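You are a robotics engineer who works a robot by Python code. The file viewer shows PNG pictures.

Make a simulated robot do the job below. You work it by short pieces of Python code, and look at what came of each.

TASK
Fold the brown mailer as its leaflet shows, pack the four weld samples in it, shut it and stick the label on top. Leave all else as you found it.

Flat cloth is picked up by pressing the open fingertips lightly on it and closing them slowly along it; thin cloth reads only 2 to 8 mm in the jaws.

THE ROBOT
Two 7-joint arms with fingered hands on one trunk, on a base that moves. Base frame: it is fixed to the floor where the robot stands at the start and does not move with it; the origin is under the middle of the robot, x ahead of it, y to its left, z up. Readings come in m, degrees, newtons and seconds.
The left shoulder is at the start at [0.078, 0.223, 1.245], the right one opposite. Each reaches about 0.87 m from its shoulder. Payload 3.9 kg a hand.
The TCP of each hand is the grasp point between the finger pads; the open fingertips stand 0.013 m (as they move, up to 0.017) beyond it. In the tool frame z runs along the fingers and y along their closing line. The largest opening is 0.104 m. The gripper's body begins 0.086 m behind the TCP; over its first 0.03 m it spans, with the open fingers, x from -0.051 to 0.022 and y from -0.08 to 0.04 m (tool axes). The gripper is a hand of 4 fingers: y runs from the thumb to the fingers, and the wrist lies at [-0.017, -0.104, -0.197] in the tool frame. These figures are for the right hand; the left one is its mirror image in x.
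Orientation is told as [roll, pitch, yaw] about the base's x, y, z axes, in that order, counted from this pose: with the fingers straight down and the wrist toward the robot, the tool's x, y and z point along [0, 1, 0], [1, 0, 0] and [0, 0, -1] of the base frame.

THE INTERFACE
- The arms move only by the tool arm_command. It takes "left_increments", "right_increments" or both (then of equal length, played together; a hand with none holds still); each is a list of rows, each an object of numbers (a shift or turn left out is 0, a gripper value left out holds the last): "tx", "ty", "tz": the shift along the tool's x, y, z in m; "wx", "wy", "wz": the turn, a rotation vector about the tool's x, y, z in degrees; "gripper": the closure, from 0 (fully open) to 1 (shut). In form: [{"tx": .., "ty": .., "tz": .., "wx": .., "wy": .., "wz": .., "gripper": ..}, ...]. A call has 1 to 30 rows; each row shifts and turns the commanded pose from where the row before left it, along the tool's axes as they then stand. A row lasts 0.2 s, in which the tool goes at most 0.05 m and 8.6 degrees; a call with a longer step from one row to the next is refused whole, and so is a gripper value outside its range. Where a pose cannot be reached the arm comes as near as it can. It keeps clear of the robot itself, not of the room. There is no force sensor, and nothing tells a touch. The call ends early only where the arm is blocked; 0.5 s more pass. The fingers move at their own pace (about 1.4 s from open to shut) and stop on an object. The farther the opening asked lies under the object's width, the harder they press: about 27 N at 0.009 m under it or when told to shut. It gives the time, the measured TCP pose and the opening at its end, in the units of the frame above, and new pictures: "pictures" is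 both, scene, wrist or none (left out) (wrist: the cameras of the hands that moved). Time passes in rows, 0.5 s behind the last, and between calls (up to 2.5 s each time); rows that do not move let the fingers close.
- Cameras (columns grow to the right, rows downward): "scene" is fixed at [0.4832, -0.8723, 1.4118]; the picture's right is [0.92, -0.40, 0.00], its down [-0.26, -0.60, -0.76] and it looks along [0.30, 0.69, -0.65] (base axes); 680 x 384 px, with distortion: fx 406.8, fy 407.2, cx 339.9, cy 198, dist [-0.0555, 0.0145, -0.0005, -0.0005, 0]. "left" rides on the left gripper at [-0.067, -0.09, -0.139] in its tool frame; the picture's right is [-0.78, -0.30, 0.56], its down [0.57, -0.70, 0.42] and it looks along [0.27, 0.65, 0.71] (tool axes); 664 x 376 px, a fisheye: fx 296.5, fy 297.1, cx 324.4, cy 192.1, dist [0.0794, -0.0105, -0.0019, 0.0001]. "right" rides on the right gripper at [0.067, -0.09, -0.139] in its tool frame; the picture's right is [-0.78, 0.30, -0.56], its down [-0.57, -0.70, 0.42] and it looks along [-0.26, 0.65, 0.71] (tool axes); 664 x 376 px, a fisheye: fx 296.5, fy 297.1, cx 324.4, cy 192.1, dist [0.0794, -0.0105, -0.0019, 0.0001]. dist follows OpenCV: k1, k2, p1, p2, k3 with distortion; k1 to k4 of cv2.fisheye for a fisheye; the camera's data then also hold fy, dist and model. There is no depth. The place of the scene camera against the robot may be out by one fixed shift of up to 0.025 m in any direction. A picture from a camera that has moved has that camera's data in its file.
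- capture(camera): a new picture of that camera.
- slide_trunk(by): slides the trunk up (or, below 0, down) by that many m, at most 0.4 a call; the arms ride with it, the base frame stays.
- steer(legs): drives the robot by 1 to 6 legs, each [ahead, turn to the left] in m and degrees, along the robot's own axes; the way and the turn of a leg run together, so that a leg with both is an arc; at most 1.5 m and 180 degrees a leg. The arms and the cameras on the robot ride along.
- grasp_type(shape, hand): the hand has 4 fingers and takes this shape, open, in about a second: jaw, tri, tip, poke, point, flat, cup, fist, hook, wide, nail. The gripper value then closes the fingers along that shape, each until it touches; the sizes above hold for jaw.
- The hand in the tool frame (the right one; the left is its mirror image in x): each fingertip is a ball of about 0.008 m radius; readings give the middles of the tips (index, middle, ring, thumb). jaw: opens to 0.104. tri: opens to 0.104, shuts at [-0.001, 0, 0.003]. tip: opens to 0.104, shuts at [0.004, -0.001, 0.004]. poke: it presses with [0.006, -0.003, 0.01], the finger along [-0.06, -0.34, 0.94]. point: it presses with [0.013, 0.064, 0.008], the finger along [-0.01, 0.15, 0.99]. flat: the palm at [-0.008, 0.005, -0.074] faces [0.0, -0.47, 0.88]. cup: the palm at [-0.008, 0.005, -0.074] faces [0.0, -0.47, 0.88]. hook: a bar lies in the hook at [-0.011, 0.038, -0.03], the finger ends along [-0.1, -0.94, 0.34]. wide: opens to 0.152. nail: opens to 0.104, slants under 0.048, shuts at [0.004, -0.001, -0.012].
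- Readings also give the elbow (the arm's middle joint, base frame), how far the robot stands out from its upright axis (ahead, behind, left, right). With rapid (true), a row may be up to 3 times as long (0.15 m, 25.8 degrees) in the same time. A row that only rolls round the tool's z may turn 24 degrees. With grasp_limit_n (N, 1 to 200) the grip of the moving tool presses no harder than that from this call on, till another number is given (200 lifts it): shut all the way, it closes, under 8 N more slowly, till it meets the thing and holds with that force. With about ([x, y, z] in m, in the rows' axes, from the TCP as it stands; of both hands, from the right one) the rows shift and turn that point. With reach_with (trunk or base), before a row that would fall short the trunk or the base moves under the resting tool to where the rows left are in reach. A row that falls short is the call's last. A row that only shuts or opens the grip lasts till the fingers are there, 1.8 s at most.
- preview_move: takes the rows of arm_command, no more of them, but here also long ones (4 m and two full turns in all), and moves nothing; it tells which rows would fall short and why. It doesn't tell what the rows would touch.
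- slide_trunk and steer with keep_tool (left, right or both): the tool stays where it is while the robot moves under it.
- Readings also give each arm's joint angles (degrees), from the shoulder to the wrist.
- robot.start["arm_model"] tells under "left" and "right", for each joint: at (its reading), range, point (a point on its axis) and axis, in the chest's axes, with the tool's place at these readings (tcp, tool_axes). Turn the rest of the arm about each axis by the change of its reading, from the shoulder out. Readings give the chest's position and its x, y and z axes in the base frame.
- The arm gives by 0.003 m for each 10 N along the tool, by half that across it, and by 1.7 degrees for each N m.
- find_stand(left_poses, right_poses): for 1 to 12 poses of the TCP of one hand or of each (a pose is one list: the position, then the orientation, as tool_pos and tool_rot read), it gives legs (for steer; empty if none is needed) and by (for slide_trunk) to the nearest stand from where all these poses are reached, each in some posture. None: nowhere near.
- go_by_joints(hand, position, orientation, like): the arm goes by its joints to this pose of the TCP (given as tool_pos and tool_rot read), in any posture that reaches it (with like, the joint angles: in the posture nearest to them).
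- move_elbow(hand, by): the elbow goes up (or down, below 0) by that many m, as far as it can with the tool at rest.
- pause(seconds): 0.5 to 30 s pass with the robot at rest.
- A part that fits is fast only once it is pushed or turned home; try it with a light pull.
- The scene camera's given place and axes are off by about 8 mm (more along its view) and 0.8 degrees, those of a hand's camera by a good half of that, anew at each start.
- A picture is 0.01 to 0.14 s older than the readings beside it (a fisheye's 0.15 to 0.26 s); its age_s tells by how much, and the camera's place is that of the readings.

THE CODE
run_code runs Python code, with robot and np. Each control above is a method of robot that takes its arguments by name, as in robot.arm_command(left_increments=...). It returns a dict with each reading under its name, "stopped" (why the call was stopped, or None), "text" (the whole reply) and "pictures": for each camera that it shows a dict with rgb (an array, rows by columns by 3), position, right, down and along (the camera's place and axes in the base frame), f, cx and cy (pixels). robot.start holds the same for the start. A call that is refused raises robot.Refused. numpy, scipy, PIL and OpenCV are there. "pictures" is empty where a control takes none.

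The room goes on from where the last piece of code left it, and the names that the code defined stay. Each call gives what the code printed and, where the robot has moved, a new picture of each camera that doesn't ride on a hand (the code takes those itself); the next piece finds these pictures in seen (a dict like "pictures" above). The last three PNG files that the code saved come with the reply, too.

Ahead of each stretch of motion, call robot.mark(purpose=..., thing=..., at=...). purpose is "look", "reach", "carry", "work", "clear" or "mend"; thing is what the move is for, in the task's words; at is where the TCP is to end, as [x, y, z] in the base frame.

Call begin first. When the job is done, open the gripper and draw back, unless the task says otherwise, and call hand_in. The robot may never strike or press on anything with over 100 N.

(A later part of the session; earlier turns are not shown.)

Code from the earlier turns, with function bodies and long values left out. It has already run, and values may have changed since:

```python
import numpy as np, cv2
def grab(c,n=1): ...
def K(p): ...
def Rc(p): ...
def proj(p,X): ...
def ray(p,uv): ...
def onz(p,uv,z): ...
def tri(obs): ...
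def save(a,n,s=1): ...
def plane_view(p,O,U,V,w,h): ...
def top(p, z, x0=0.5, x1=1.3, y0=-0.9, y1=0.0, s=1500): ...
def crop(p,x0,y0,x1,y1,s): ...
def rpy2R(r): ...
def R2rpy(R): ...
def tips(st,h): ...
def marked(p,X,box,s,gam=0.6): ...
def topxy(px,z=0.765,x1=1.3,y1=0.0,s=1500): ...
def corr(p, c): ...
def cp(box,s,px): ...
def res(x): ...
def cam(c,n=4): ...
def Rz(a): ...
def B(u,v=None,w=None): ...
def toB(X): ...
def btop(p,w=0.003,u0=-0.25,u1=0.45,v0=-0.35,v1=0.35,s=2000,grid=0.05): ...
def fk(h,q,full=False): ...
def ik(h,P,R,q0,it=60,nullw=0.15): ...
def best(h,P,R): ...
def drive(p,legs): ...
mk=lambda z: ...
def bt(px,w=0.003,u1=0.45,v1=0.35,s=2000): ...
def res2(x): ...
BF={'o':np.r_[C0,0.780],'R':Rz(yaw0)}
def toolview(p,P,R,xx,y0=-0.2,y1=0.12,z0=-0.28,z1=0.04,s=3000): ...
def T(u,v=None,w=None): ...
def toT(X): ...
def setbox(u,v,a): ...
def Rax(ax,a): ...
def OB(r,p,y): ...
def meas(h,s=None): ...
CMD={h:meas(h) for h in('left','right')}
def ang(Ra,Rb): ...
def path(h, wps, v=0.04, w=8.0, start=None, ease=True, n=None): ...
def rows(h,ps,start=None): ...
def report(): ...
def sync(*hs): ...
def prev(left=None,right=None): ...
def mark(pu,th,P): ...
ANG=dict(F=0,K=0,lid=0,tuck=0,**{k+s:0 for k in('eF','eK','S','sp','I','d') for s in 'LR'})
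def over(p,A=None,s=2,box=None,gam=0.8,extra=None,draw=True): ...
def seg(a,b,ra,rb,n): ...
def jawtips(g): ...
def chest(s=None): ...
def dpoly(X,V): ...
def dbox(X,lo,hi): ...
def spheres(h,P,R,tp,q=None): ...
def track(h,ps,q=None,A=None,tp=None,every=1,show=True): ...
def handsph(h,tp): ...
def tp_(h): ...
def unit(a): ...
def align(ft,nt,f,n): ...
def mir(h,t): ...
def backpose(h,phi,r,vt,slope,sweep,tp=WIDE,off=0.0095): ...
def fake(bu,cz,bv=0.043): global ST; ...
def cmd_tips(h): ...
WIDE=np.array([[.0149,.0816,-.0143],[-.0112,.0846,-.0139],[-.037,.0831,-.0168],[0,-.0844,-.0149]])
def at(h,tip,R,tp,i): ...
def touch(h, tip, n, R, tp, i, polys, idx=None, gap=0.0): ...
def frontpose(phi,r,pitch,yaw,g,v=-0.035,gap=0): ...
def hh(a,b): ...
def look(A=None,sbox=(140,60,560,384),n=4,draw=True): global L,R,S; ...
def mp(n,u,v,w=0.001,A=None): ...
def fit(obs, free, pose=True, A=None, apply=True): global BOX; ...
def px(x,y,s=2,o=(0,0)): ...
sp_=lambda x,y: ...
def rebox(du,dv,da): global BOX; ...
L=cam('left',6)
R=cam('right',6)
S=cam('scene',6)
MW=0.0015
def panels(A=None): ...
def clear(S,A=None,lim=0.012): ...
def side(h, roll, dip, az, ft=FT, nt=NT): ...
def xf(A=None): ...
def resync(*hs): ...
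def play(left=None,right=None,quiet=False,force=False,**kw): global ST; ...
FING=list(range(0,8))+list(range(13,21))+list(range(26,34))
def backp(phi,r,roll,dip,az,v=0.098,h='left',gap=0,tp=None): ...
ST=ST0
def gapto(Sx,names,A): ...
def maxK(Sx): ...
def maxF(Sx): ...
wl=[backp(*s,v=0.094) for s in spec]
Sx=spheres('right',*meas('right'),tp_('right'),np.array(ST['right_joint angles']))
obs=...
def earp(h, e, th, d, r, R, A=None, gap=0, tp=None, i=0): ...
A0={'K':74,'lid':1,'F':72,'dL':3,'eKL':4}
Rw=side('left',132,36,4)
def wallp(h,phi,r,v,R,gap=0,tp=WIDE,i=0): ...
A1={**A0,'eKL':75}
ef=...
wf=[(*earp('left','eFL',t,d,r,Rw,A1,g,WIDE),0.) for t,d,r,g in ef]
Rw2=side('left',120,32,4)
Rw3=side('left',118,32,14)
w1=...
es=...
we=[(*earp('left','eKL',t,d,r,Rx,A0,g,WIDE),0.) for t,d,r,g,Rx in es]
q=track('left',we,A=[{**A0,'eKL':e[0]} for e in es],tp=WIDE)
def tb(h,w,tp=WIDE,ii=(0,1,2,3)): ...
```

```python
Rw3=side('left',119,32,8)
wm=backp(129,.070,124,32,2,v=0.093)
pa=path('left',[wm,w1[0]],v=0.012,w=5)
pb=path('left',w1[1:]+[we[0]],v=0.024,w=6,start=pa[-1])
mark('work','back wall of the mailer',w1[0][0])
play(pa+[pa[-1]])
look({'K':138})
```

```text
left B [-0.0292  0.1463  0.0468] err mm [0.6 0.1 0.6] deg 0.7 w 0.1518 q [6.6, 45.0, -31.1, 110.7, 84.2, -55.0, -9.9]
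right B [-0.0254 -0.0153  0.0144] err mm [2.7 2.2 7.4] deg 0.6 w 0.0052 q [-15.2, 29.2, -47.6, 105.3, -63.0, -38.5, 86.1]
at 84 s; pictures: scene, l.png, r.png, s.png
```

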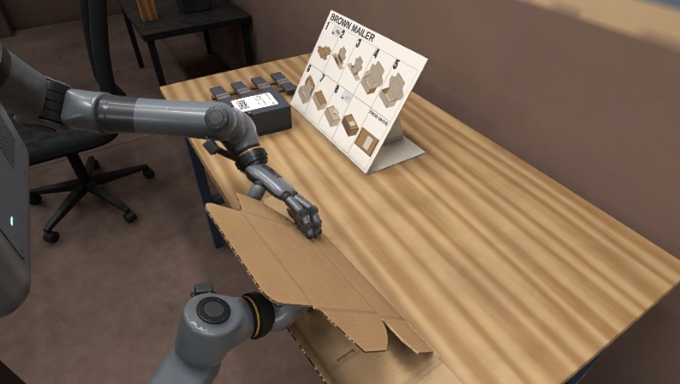

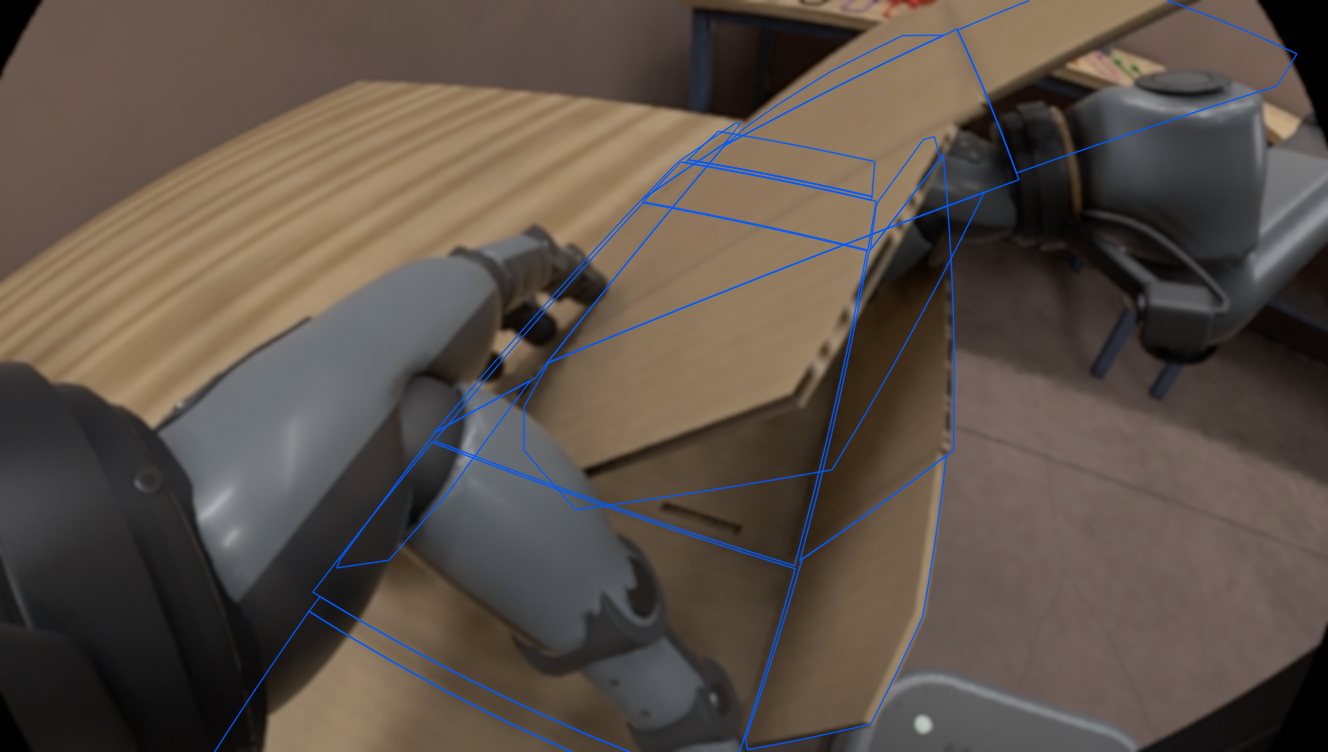

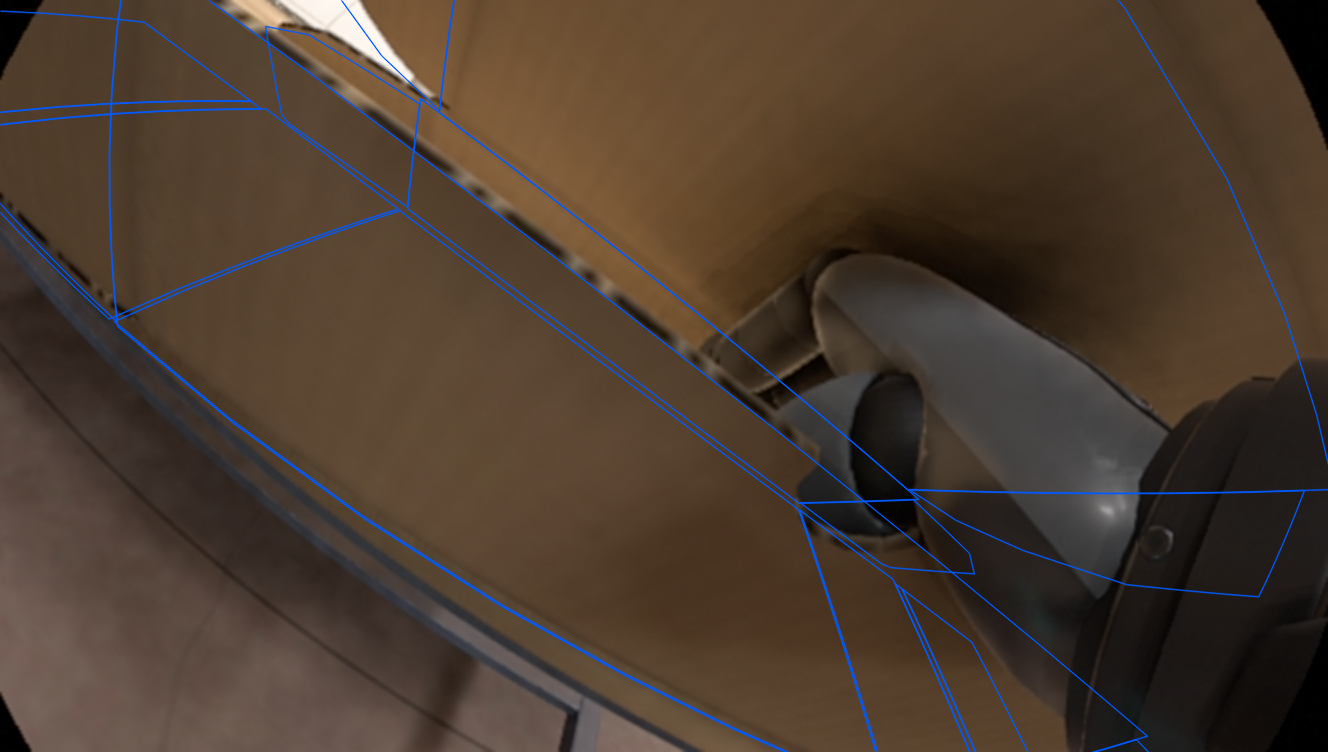

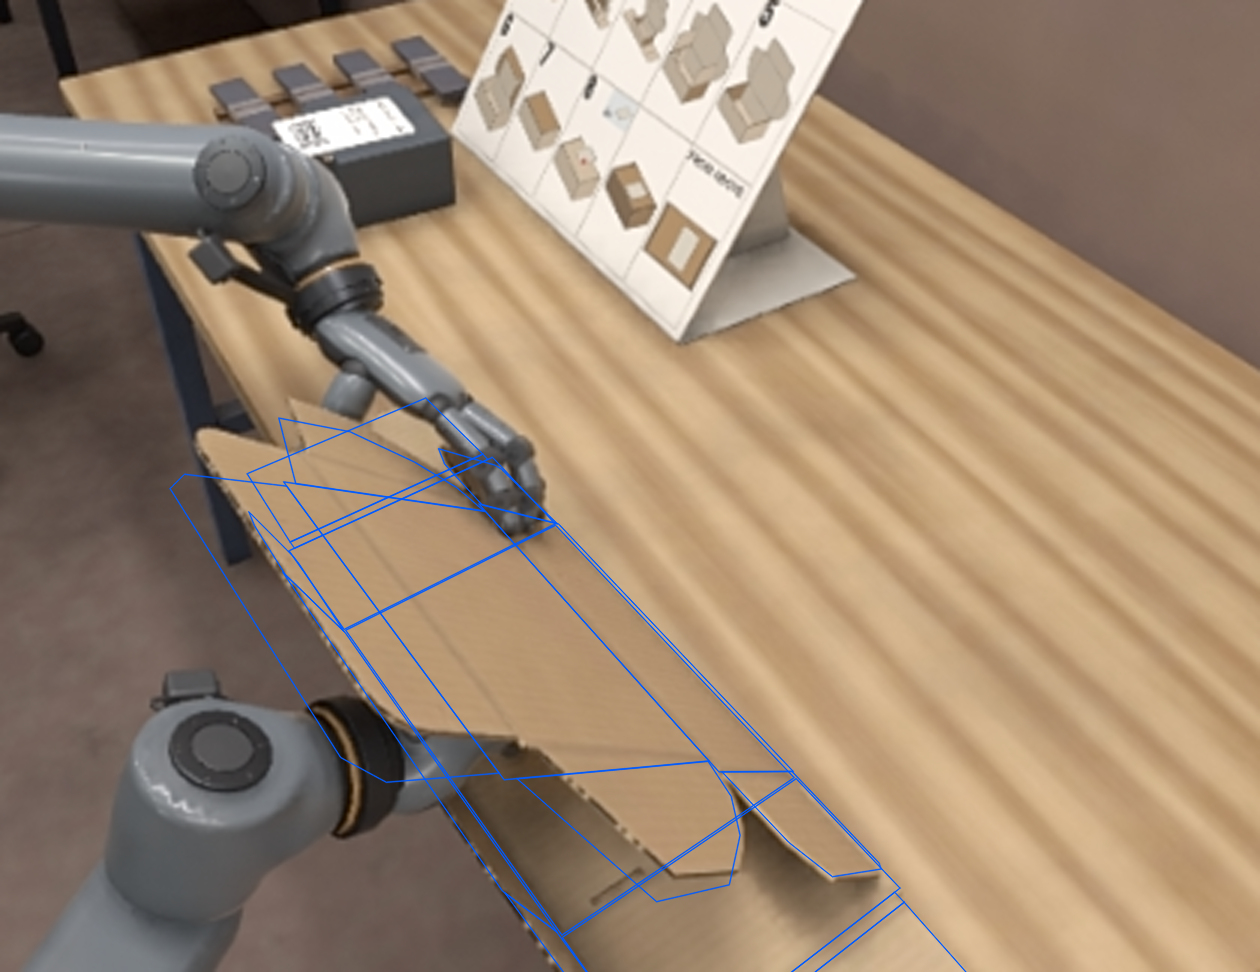

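```python
P0,R0c=CMD['right'];thc=P0+R0c@jawtips(.97)[3];r0=R2rpy(BF['R'].T@R0c);print(r0,toB(thc))
pb=path('left',w1[1:]+[we[0]],v=0.024,w=6);N=len(pb)
pr=[]
for i in range(N):
    f=np.clip((i-1)/(N-3),0,1);Ri=OB(0,-28+12*f,r0[2]);pr.append((thc-Ri@jawtips(.97)[3]+[0,0,-0.001*f],Ri,.97))
mark('reach','left back ear of the mailer',we[0][0])
play(pb,pr)
ANG.update(K=74,lid=0,F=75,dL=3,eKL=4);look()
```

```text
[  0.     -28.       1.5372] [-0.036  -0.0177 -0.0006]
left B [0.0495 0.2294 0.0368] err mm [-0.7  0.3  0.1] deg 0.3 w 0.1515 q [16.1, 41.9, -22.7, 83.4, 101.4, -67.6, -20.4]
right B [-0.0225 -0.0147  0.0183] err mm [ 4.3  2.7 14.1] deg 1.3 w 0.0034 q [-9.9, 29.6, -49.6, 111.9, -36.5, -49.0, 65.7]
at 87 s; pictures: scene, l.png, r.png, s.png
```

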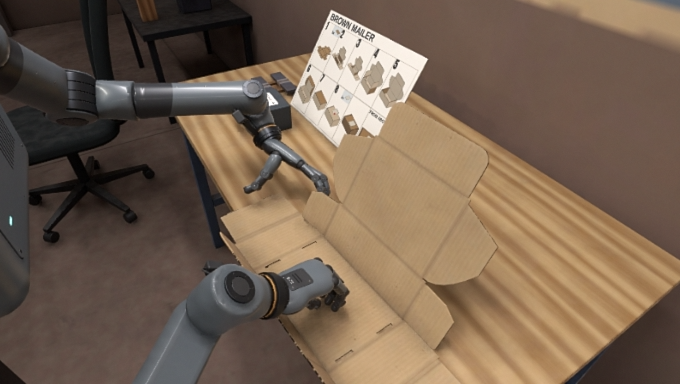

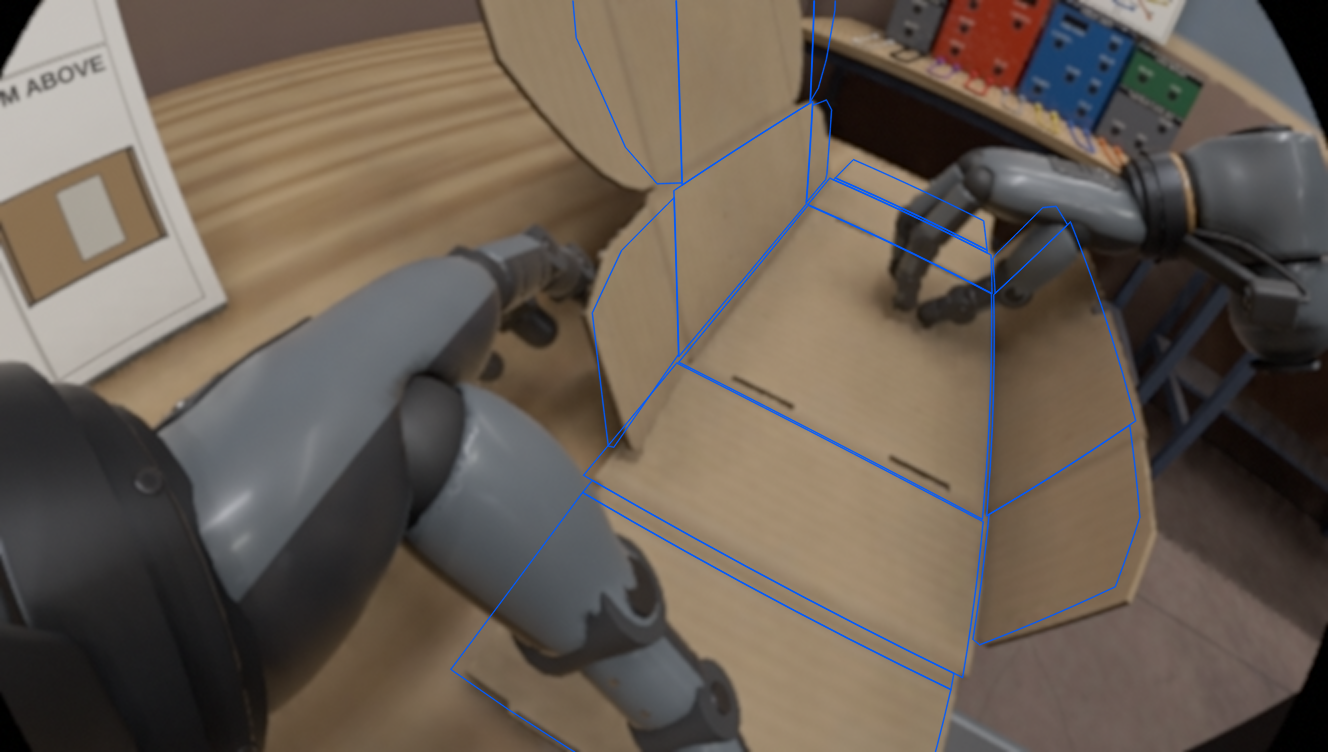

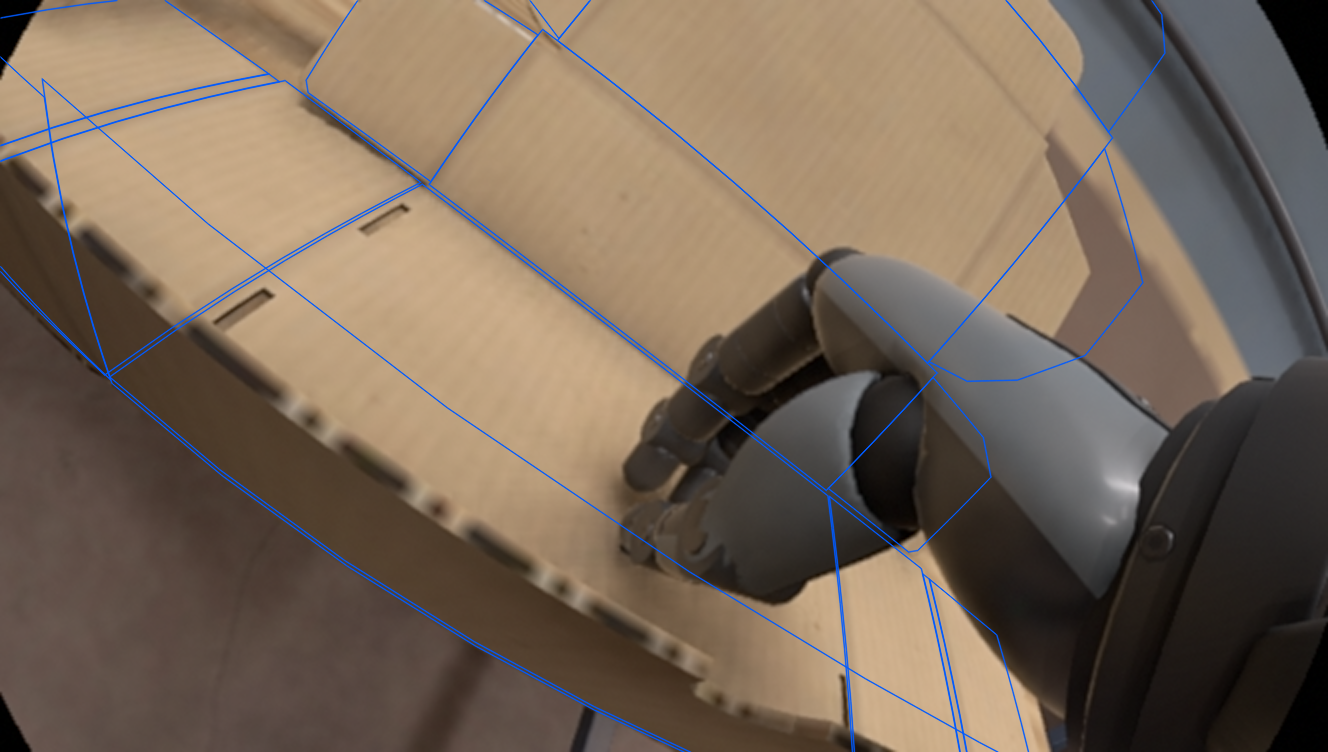

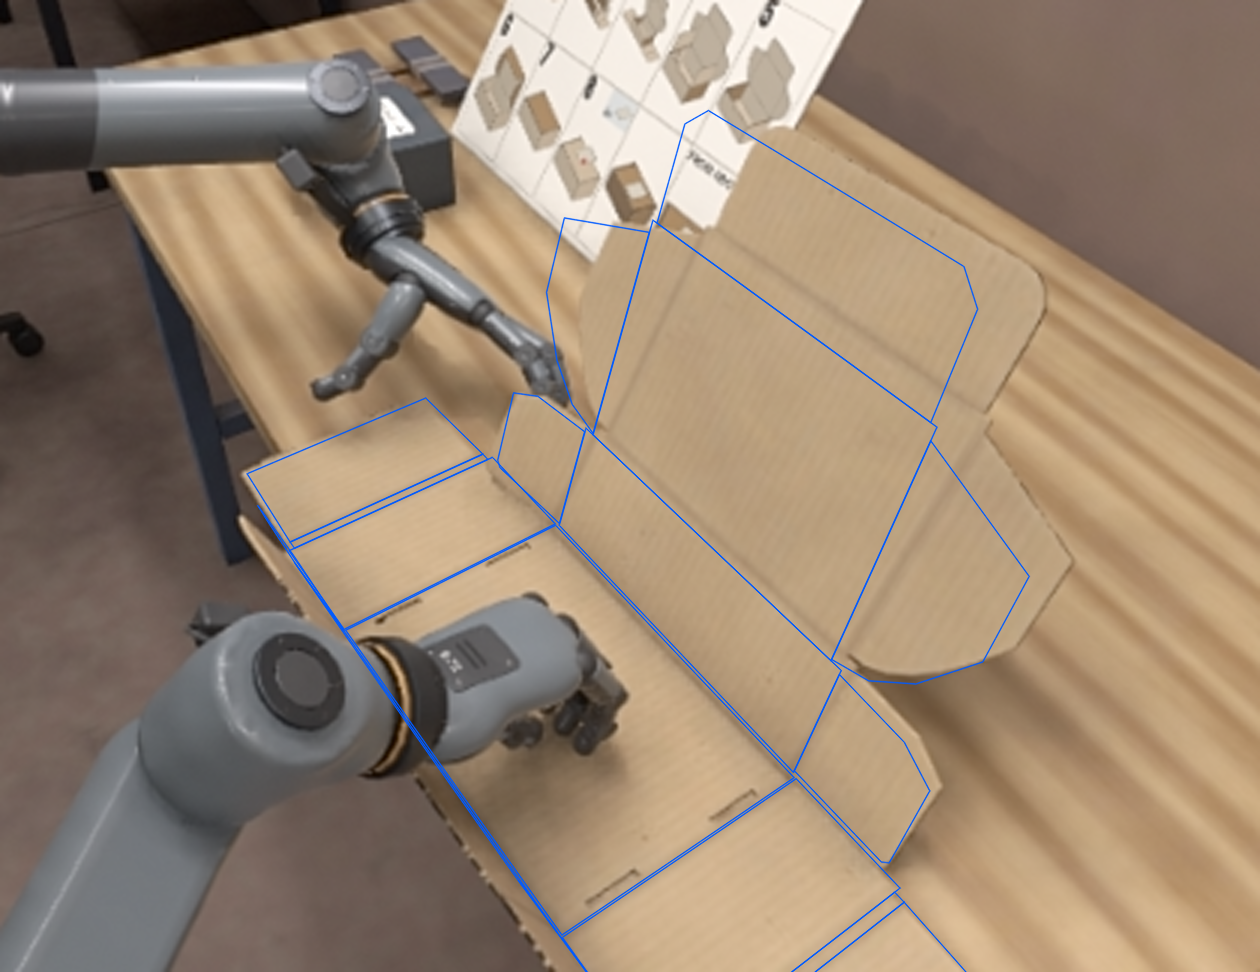

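```python
obs=[(S,sp_(587,903),'floor',-.0585,-.1167),(S,sp_(636,873),'floor',-.0255,-.1167),(S,sp_(711,820),'floor',.0255,-.1167),(S,sp_(755,792),'floor',.0585,-.1167),
(S,sp_(379,621),'floor',-.0585,.1167),(S,sp_(421,602),'floor',-.0255,.1167),(S,sp_(487,564),'floor',.0255,.1167),(S,sp_(529,546),'floor',.0585,.1167),
(R,px(268,292),'floor',-.0255,.1167),(R,px(361,232),'floor',.0255,.1167),(R,px(406,207),'floor',.0585,.1167),
(L,px(734,379),'floor',.0585,.1167),(L,px(792,408),'floor',.0255,.1167),(L,px(891,459),'floor',-.0255,.1167),(L,px(948,488),'floor',-.0585,.1167),
(S,sp_(988,415),'lid',.316,-.112),(S,sp_(712,230),'lid',.316,.112),(S,sp_(852,655),'lid',.162,-.112),(L,px(660,186),'lid',.162,.112),(R,px(1049,135),'lid',.316,-.112),(L,px(1146,441),'F',-.162,.119),(L,px(1131,601),'eFL',-.144,.194),(L,px(587,313),'eKL',.144,.194),(L,px(631,452),'eKL',.083,.193)]
fit(obs,['K','lid','F','eKL','eFL'])
Sx=spheres('right',*meas('right'),tp_('right'),np.array(ST['right_joint angles']));print(maxK(Sx),maxF(Sx))
print(clear(spheres('left',*meas('left'),tp_('left'))))
save(over(L,None,3,(250,60,620,376)),'l.png');save(over(L,None,3,(250,60,620,376),draw=False),'l2.png')
```

```text
box [-0.1311 -0.0269  3.6972] {'K': 64.0, 'lid': -3.2, 'F': 66.8, 'eKL': 8.5, 'eFL': 1.2} res [ 1.1  0.6  1.4 -0.7  0.7  0.3  0.9 -0.6 -0.5  0.5  0.5 -0.9  0.6  0.5  0.3 -0.6 -0.9  0.6 -0.8  0.6 -0.7 -0.3 -2.6 -0.7 -0.4  0.5 -1.5 -0.3  0.4  0.9  0.2
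  1.6 -2.  -2.  -2.4  0.2 -1.2  0.5 -0.2  4.5  3.  -1.8  0.9 -0.6  0.4 -1.  -0.5  0.7]
128 87
eKL:1(#6)
at 87 s; pictures: l.png, l2.png
```

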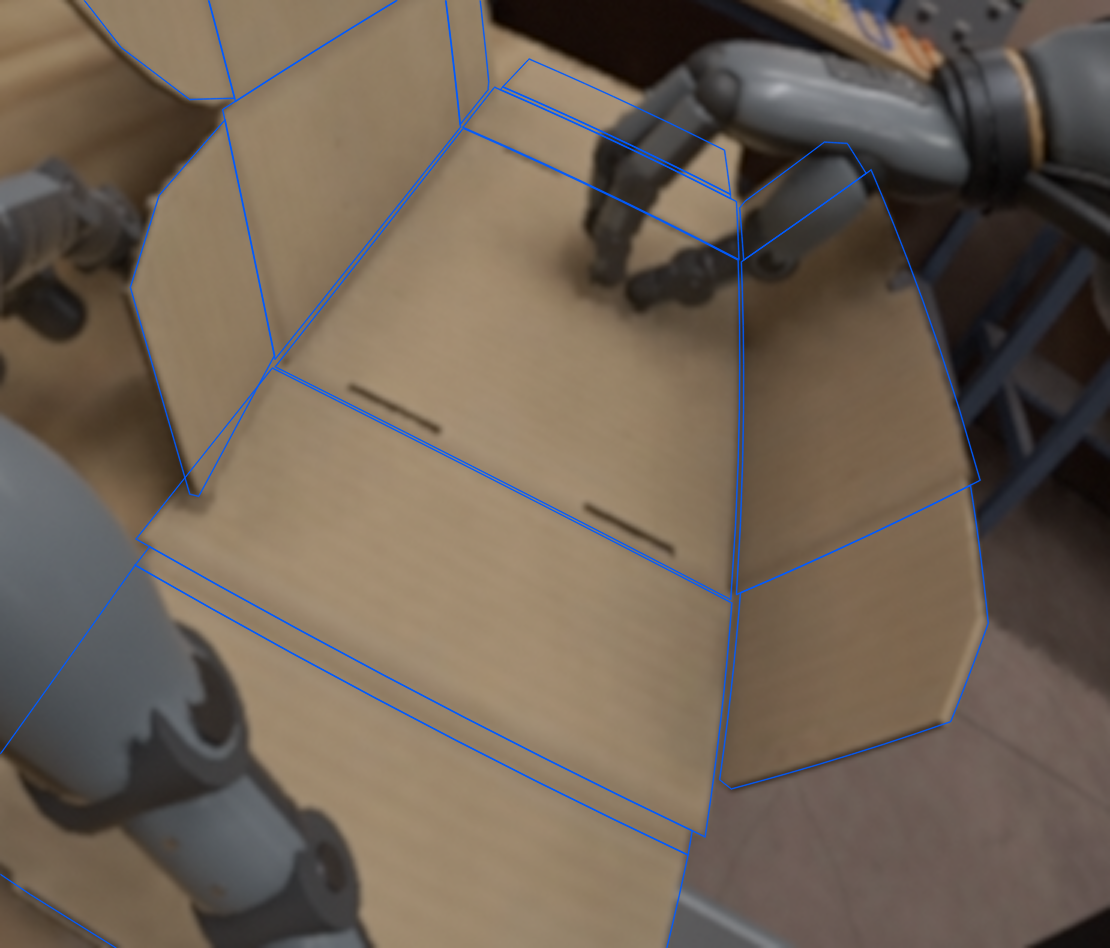

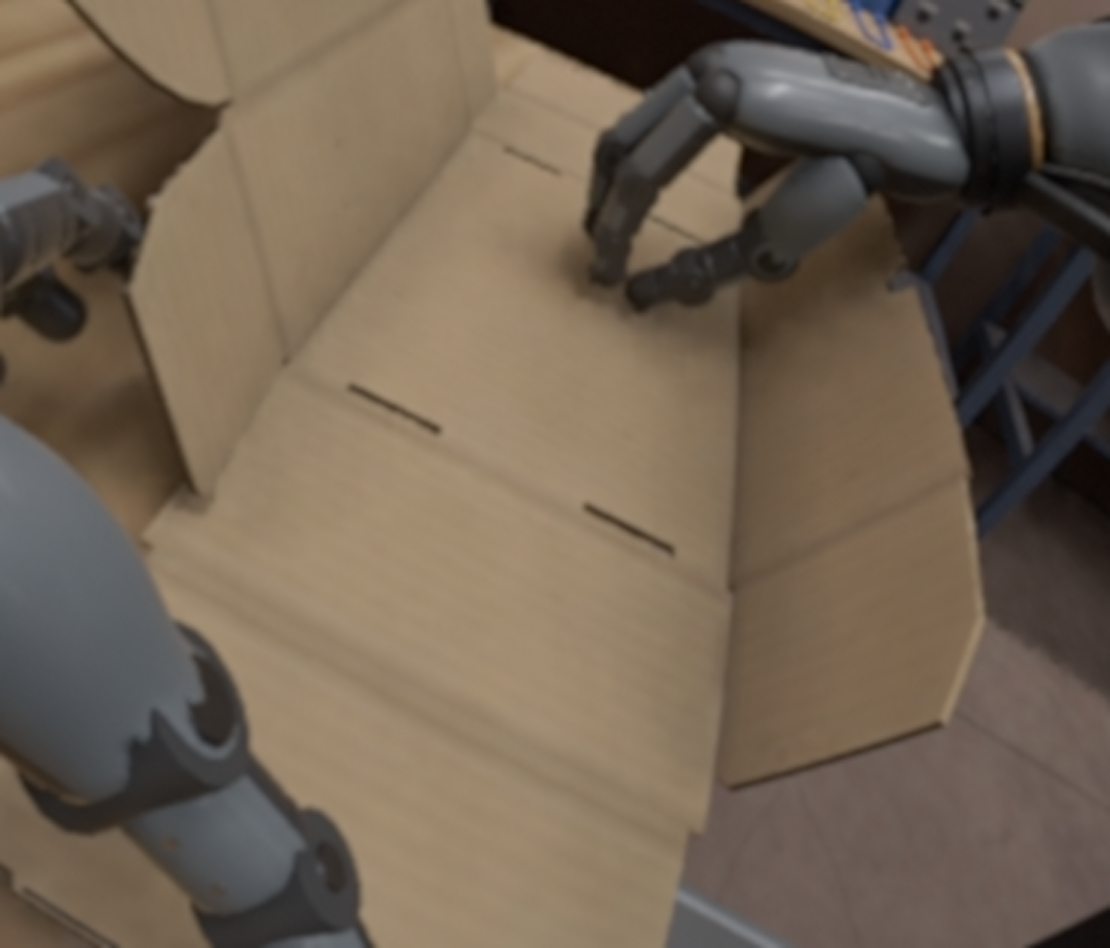

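```python
es=[(28,.053,.058,66,Rw2),(52,.05,.056,68,Rw2),(76,.048,.056,69,Rw2),(100,.05,.055,69,Rw3),(120,.054,.054,68,Rw3),(138,.058,.053,66,Rw3)]
we=[(*earp('left','eKL',t,d,r,Rx,{'K':k},0,WIDE),0.) for t,d,r,k,Rx in es]
q=track('left',we,A=[{'K':e[3],'eKL':e[0]} for e in es],tp=WIDE)
for w in we: print(tb('left',w),round(hh(spheres('left',w[0],w[1],WIDE),Sx),3))
mark('work','left back ear of the mailer',we[-1][0])
play(path('left',we,v=0.016,w=5))
look({'eKL':138,'K':66})
```

```text
0 [0.03  0.227 0.042] [ 11.  44. -22.  91. 101. -66. -18.] e0.000 m48 eKL:-1(#7)
1 [0.011 0.214 0.047] [  8.  45. -22.  96.  99. -64. -15.] e0.000 m47 eKL:0(#7)
2 [0.    0.196 0.051] [  7.  45. -23. 100.  97. -62. -12.] e0.000 m43 eKL:-1(#7)
3 [-0.011  0.171  0.053] [  4.  44. -25. 106.  91. -56.  -4.] e0.000 m37 eKL:-1(#7)
4 [-0.011  0.152  0.053] [  5.  43. -27. 107.  89. -55.  -2.] e0.000 m37 K:10(#33) eKL:0(#7)
5 [-0.009  0.14   0.053] [  6.  42. -28. 107.  87. -54.  -0.] e0.000 m37 K:9(#33) eKL:-1(#33)
[[0.089, 0.17, 0.063], [0.103, 0.181, 0.043], [0.116, 0.196, 0.026], [-0.023, 0.293, 0.053]] 0.179
[[0.07, 0.157, 0.067], [0.085, 0.168, 0.048], [0.097, 0.183, 0.031], [-0.042, 0.28, 0.057]] 0.159
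[[0.059, 0.14, 0.071], [0.073, 0.15, 0.052], [0.086, 0.165, 0.035], [-0.053, 0.263, 0.061]] 0.139
[[0.053, 0.12, 0.073], [0.066, 0.131, 0.053], [0.077, 0.147, 0.036], [-0.069, 0.234, 0.064]] 0.118
[[0.053, 0.1, 0.072], [0.066, 0.112, 0.053], [0.077, 0.128, 0.036], [-0.068, 0.214, 0.064]] 0.101
[[0.054, 0.088, 0.073], [0.067, 0.1, 0.053], [0.078, 0.116, 0.036], [-0.067, 0.202, 0.064]] 0.091
left B [-0.009   0.1416  0.0526] err mm [ 0.5  1.6 -0.6] deg 0.5 w 0.1518 q [6.6, 43.3, -29.4, 107.1, 88.0, -52.4, 0.0]
right B [-0.0206 -0.0136  0.0175] err mm [ 4.6  2.9 13.3] deg 1.1 w 0.0079 q [-10.0, 29.6, -49.6, 111.7, -36.5, -49.0, 65.7]
at 89 s; pictures: scene, l.png, r.png, s.png
```

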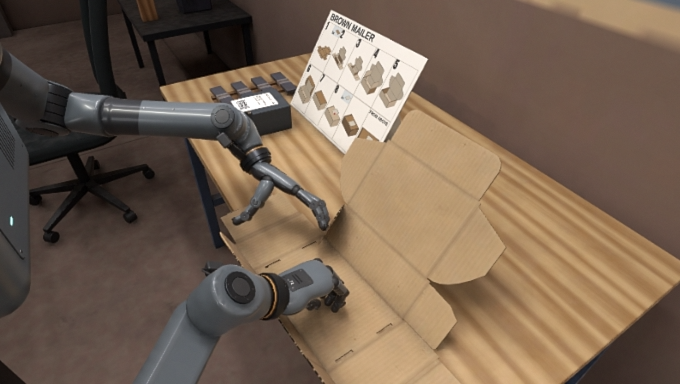

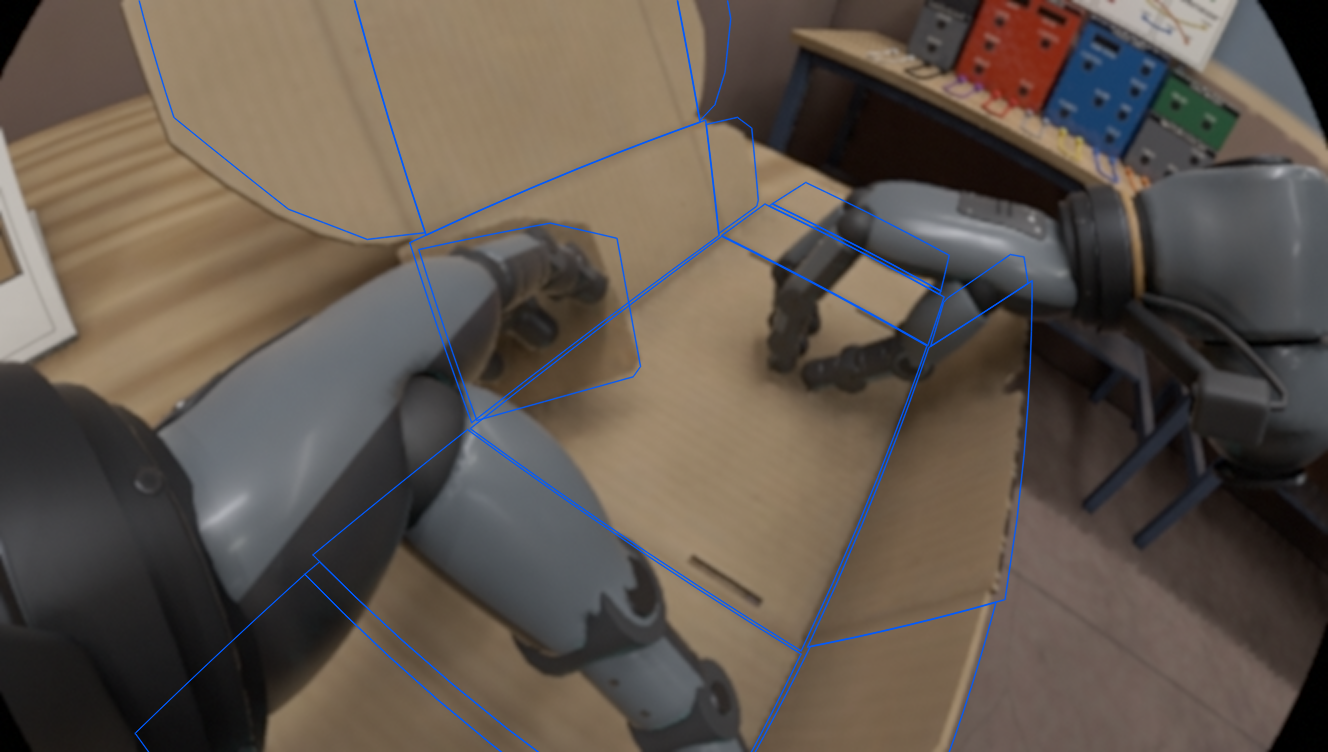

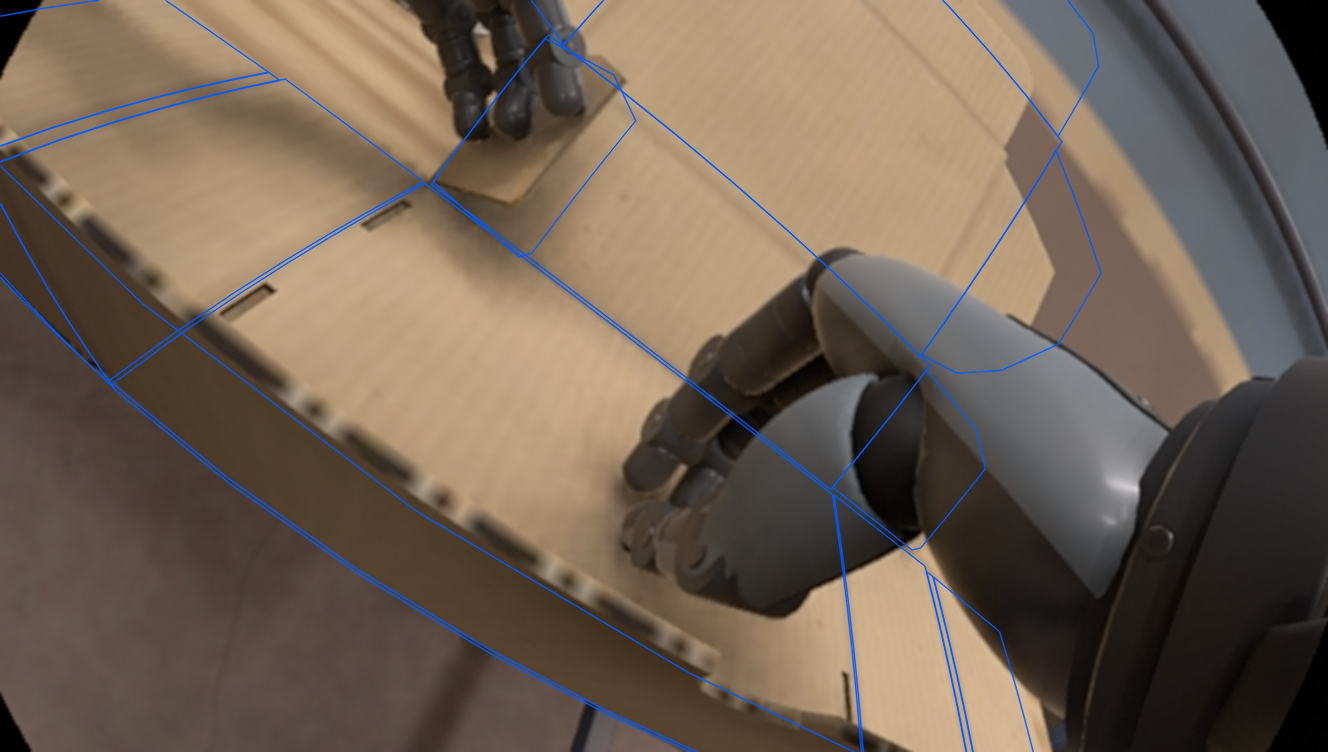

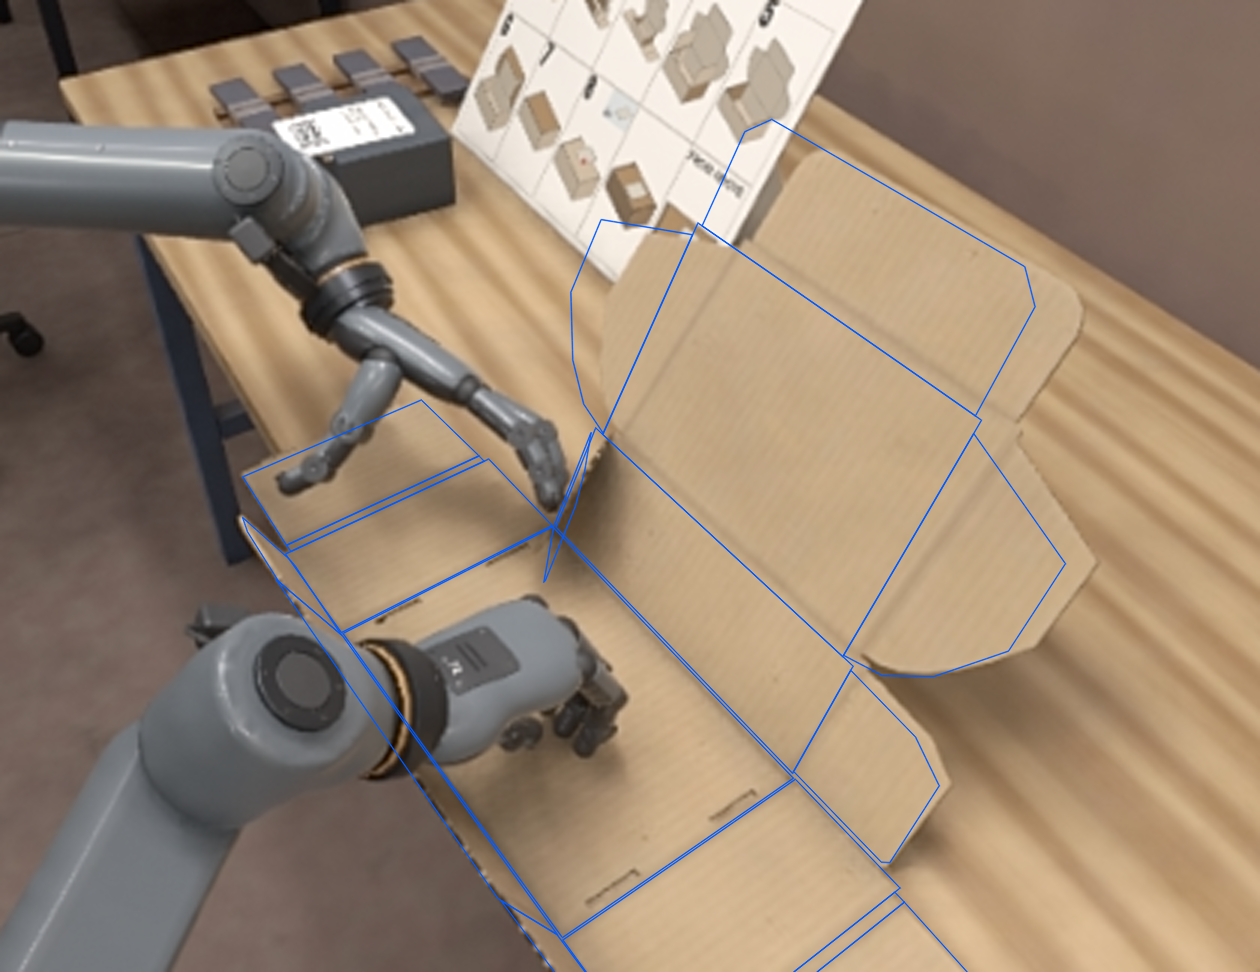

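```python
obs=[(R,px(512,204),'eKL',.083,.193),(R,px(626,80),'eKL',.144,.194),(L,px(636,366),'eKL',.083,.193),(S,sp_(1018,425),'lid',.316,-.112),(S,sp_(745,241),'lid',.316,.112),(S,sp_(866,655),'lid',.162,-.112),(R,px(1004,148),'lid',.316,-.112),(L,px(402,241),'lid',.162,.112)]
ANG['eKL']=125
fit(obs,['K','lid','eKL'],pose=False)
A1={'K':60,'eKL':70}
ef=[(0,.05,.06,.006,67),(25,.05,.058,0,69),(50,.05,.057,0,71),(76,.049,.056,0,71),(100,.051,.055,0,70),(120,.055,.054,0,66),(138,.058,.053,0,61)]
for Rx in (Rw2,side('left',112,30,-4)):
  wf=[(*earp('left','eFL',t,d,r,Rx,{'F':f},g,WIDE),0.) for t,d,r,g,f in ef]
  q=track('left',wf,A=[{**A1,'eFL':e[0],'F':e[4]} for e in ef],tp=WIDE)
  for w in wf: print(tb('left',w),round(hh(spheres('left',w[0],w[1],WIDE),Sx),3))
```

```text
box [-0.1311 -0.0269  3.6972] {'K': 54.2, 'lid': -2.4, 'eKL': 124.8} res [ 1.5  0.9  0.  -2.4 -0.2 -0.6  0.6  0.3 -0.9 -1.6 -2.6 -0.4  0.9  3.9  0.7 -0.9]
0 [-0.192  0.226  0.025] [-27.  58. -19. 126.  98. -48. -21.] e0.000 m18 eFL:4(#17)
1 [-0.151  0.226  0.04 ] [-20.  58. -19. 123. 100. -51. -17.] e0.000 m20 eFL:-1(#19)
2 [-0.128  0.215  0.047] [-16.  56. -20. 122.  98. -52. -14.] e0.000 m22 eFL:0(#7)
3 [-0.115  0.197  0.05 ] [-12.  55. -23. 121.  95. -52. -10.] e0.000 m22 eFL:0(#7)
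4 [-0.109  0.176  0.052] [ -9.  53. -26. 121.  92. -51.  -7.] e0.000 m22 eFL:-1(#7)
5 [-0.114  0.156  0.053] [ -8.  52. -28. 123.  88. -49.  -3.] e0.000 m21 eFL:0(#7)
6 [-0.125  0.139  0.051] [ -8.  51. -31. 124.  84. -48.  -1.] e0.000 m19 eFL:0(#7)
[[-0.133, 0.169, 0.046], [-0.119, 0.179, 0.026], [-0.107, 0.195, 0.009], [-0.245, 0.292, 0.036]] 0.119
[[-0.092, 0.169, 0.061], [-0.077, 0.18, 0.041], [-0.065, 0.195, 0.024], [-0.204, 0.293, 0.051]] 0.124
[[-0.069, 0.158, 0.067], [-0.054, 0.169, 0.048], [-0.042, 0.184, 0.031], [-0.18, 0.282, 0.057]] 0.124
[[-0.056, 0.14, 0.071], [-0.042, 0.151, 0.051], [-0.029, 0.166, 0.034], [-0.168, 0.263, 0.061]] 0.119
[[-0.051, 0.119, 0.072], [-0.036, 0.13, 0.053], [-0.024, 0.145, 0.036], [-0.162, 0.243, 0.062]] 0.106
[[-0.055, 0.1, 0.074], [-0.04, 0.11, 0.054], [-0.028, 0.125, 0.037], [-0.166, 0.223, 0.064]] 0.087
[[-0.066, 0.082, 0.072], [-0.052, 0.093, 0.052], [-0.039, 0.108, 0.035], [-0.178, 0.205, 0.062]] 0.072
0 [-0.191  0.228  0.03 ] [-22.  57. -20. 121. 104. -57. -20.] e0.000 m23 eFL:3(#17)
1 [-0.15   0.229  0.045] [-15.  56. -19. 118. 105. -60. -16.] e0.000 m26 eFL:0(#18) SL:10(#33)
2 [-0.126  0.218  0.052] [-11.  54. -20. 116. 104. -61. -13.] e0.000 m27 eFL:0(#7)
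3 [-0.114  0.199  0.055] [ -7.  53. -22. 116. 102. -60. -10.] e0.000 m28 eFL:0(#7)
4 [-0.108  0.179  0.057] [ -5.  51. -25. 116.  99. -59.  -7.] e0.000 m28 eFL:-1(#7)
5 [-0.112  0.159  0.058] [ -4.  49. -27. 117.  96. -58.  -4.] e0.000 m26 eFL:0(#7)
6 [-0.124  0.142  0.056] [ -5.  48. -29. 119.  92. -56.  -2.] e0.000 m24 eFL:0(#7)
[[-0.134, 0.169, 0.046], [-0.121, 0.178, 0.024], [-0.11, 0.192, 0.005], [-0.239, 0.298, 0.044]] 0.119
[[-0.092, 0.17, 0.061], [-0.08, 0.179, 0.039], [-0.069, 0.192, 0.02], [-0.197, 0.299, 0.059]] 0.124
[[-0.069, 0.158, 0.067], [-0.056, 0.167, 0.046], [-0.045, 0.181, 0.027], [-0.174, 0.288, 0.066]] 0.124
[[-0.056, 0.14, 0.071], [-0.044, 0.149, 0.049], [-0.032, 0.163, 0.03], [-0.161, 0.269, 0.069]] 0.119
[[-0.051, 0.119, 0.072], [-0.038, 0.128, 0.051], [-0.027, 0.142, 0.032], [-0.156, 0.249, 0.071]] 0.106
[[-0.055, 0.1, 0.074], [-0.042, 0.109, 0.052], [-0.031, 0.123, 0.033], [-0.16, 0.229, 0.072]] 0.087
[[-0.066, 0.082, 0.072], [-0.054, 0.091, 0.05], [-0.042, 0.105, 0.031], [-0.171, 0.212, 0.07]] 0.072
at 89 s; pictures: none, as the robot has not moved
```

```python
ef=[(0,.05,.066,.005,67),(25,.05,.06,0,69),(50,.05,.057,0,71),(76,.049,.055,0,71),(100,.051,.053,0,68),(120,.055,.052,0,62),(139,.058,.051,0,54)]
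wf=[(*earp('left','eFL',t,d,r,Rw2,{'F':f},g,WIDE),0.) for t,d,r,g,f in ef]
def ip(h,tip,R,g=0.,tp=WIDE,i=0): return (*at(h,B(tip),R,tp,i),g)
wt=[ip('left',[.03,.135,.073],Rw3),ip('left',[-.03,.195,.068],Rw2),ip('left',[-.095,.214,.062],Rw2),ip('left',[-.136,.2,.056],Rw2),wf[0]]
pt=path('left',wt,v=0.032,w=6)
track('left',pt,A={'K':60,'eKL':68,'F':67},tp=WIDE)
pf=path('left',wf[1:],v=0.017,w=5,start=pt[-1])
print([round(hh(spheres('left',w[0],w[1],WIDE),Sx),3) for w in wf],tb('left',wf[-1]))
print(prev(pt+pf))
```

```text
0 [-0.016  0.154  0.053] [  5.  45. -28. 108.  90. -53.  -2.] e0.000 m36 eKL:-10(#17)
1 [-0.031  0.182  0.053] [  0.  48. -24. 110.  93. -54.  -5.] e0.000 m34 eKL:-8(#20)
2 [-0.048  0.209  0.053] [ -4.  50. -21. 111.  97. -56.  -9.] e0.000 m32 eKL:10(#20)
3 [-0.068  0.235  0.05 ] [ -8.  52. -17. 112. 100. -59. -14.] e0.000 m32 
4 [-0.091  0.253  0.047] [-12.  54. -15. 114. 103. -60. -18.] e0.000 m30 
5 [-0.12   0.264  0.045] [-19.  55. -12. 117. 103. -60. -21.] e0.000 m27 
6 [-0.151  0.27   0.042] [-25.  56. -10. 120. 104. -59. -23.] e0.000 m24 
7 [-0.186  0.264  0.038] [-31.  56.  -9. 124. 103. -56. -25.] e0.000 m19 
8 [-0.195  0.244  0.033] [-31.  56. -13. 126.  99. -53. -23.] e0.000 m17 
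9 [-0.194  0.226  0.031] [-29.  55. -16. 127.  96. -51. -20.] e0.000 m17 eFL:5(#17)
[np.float64(0.115), np.float64(0.123), np.float64(0.124), np.float64(0.12), np.float64(0.107), np.float64(0.088), np.float64(0.073)] [[-0.074, 0.081, 0.071], [-0.06, 0.092, 0.051], [-0.047, 0.107, 0.034], [-0.186, 0.205, 0.061]]
21 rows: every row is in reach
left fingertips at the last pose, as now bent (base frame): [[0.553, -0.402, 0.851], [0.562, -0.388, 0.831], [0.572, -0.371, 0.814], [0.415, -0.309, 0.841]]
{'stopped': None, 'text': 'every row is in reach\nleft fingertips at the last pose, as now bent (base frame): [[0.553, -0.402, 0.851], [0.562, -0.388, 0.831], [0.572, -0.371, 0.814], [0.415, -0.309, 0.841]]', 'every row is in reach': '', 'left fingertips at the last pose, as now bent (base frame)': [[0.553, -0.402, 0.851], [0.562, -0.388, 0.831], [0.572, -0.371, 0.814], [0.415, -0.309, 0.841]], 'pictures': {}}
at 89 s; pictures: scene
```

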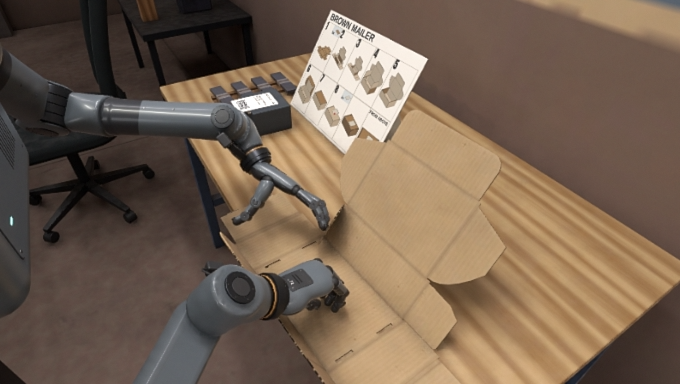

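```python
mark('reach','left front ear of the mailer',wf[0][0]);play(pt,quiet=True)
mark('work','left front ear of the mailer',wf[-1][0]);play(pf)
ANG.update(K=60,eKL=66,F=55,eFL=130);look()
```

```text
left B [-0.1346  0.1379  0.0502] err mm [-1.8 -0.1 -0.2] deg 0.4 w 0.1518 q [-10.9, 48.9, -30.3, 125.0, 81.5, -48.2, -1.0]
right B [-0.0205 -0.0136  0.0171] err mm [ 4.8  3.  12.9] deg 1.1 w 0.0091 q [-10.0, 29.6, -49.6, 111.6, -36.6, -48.9, 65.8]
at 94 s; pictures: scene, l.png, r.png, s.png
```

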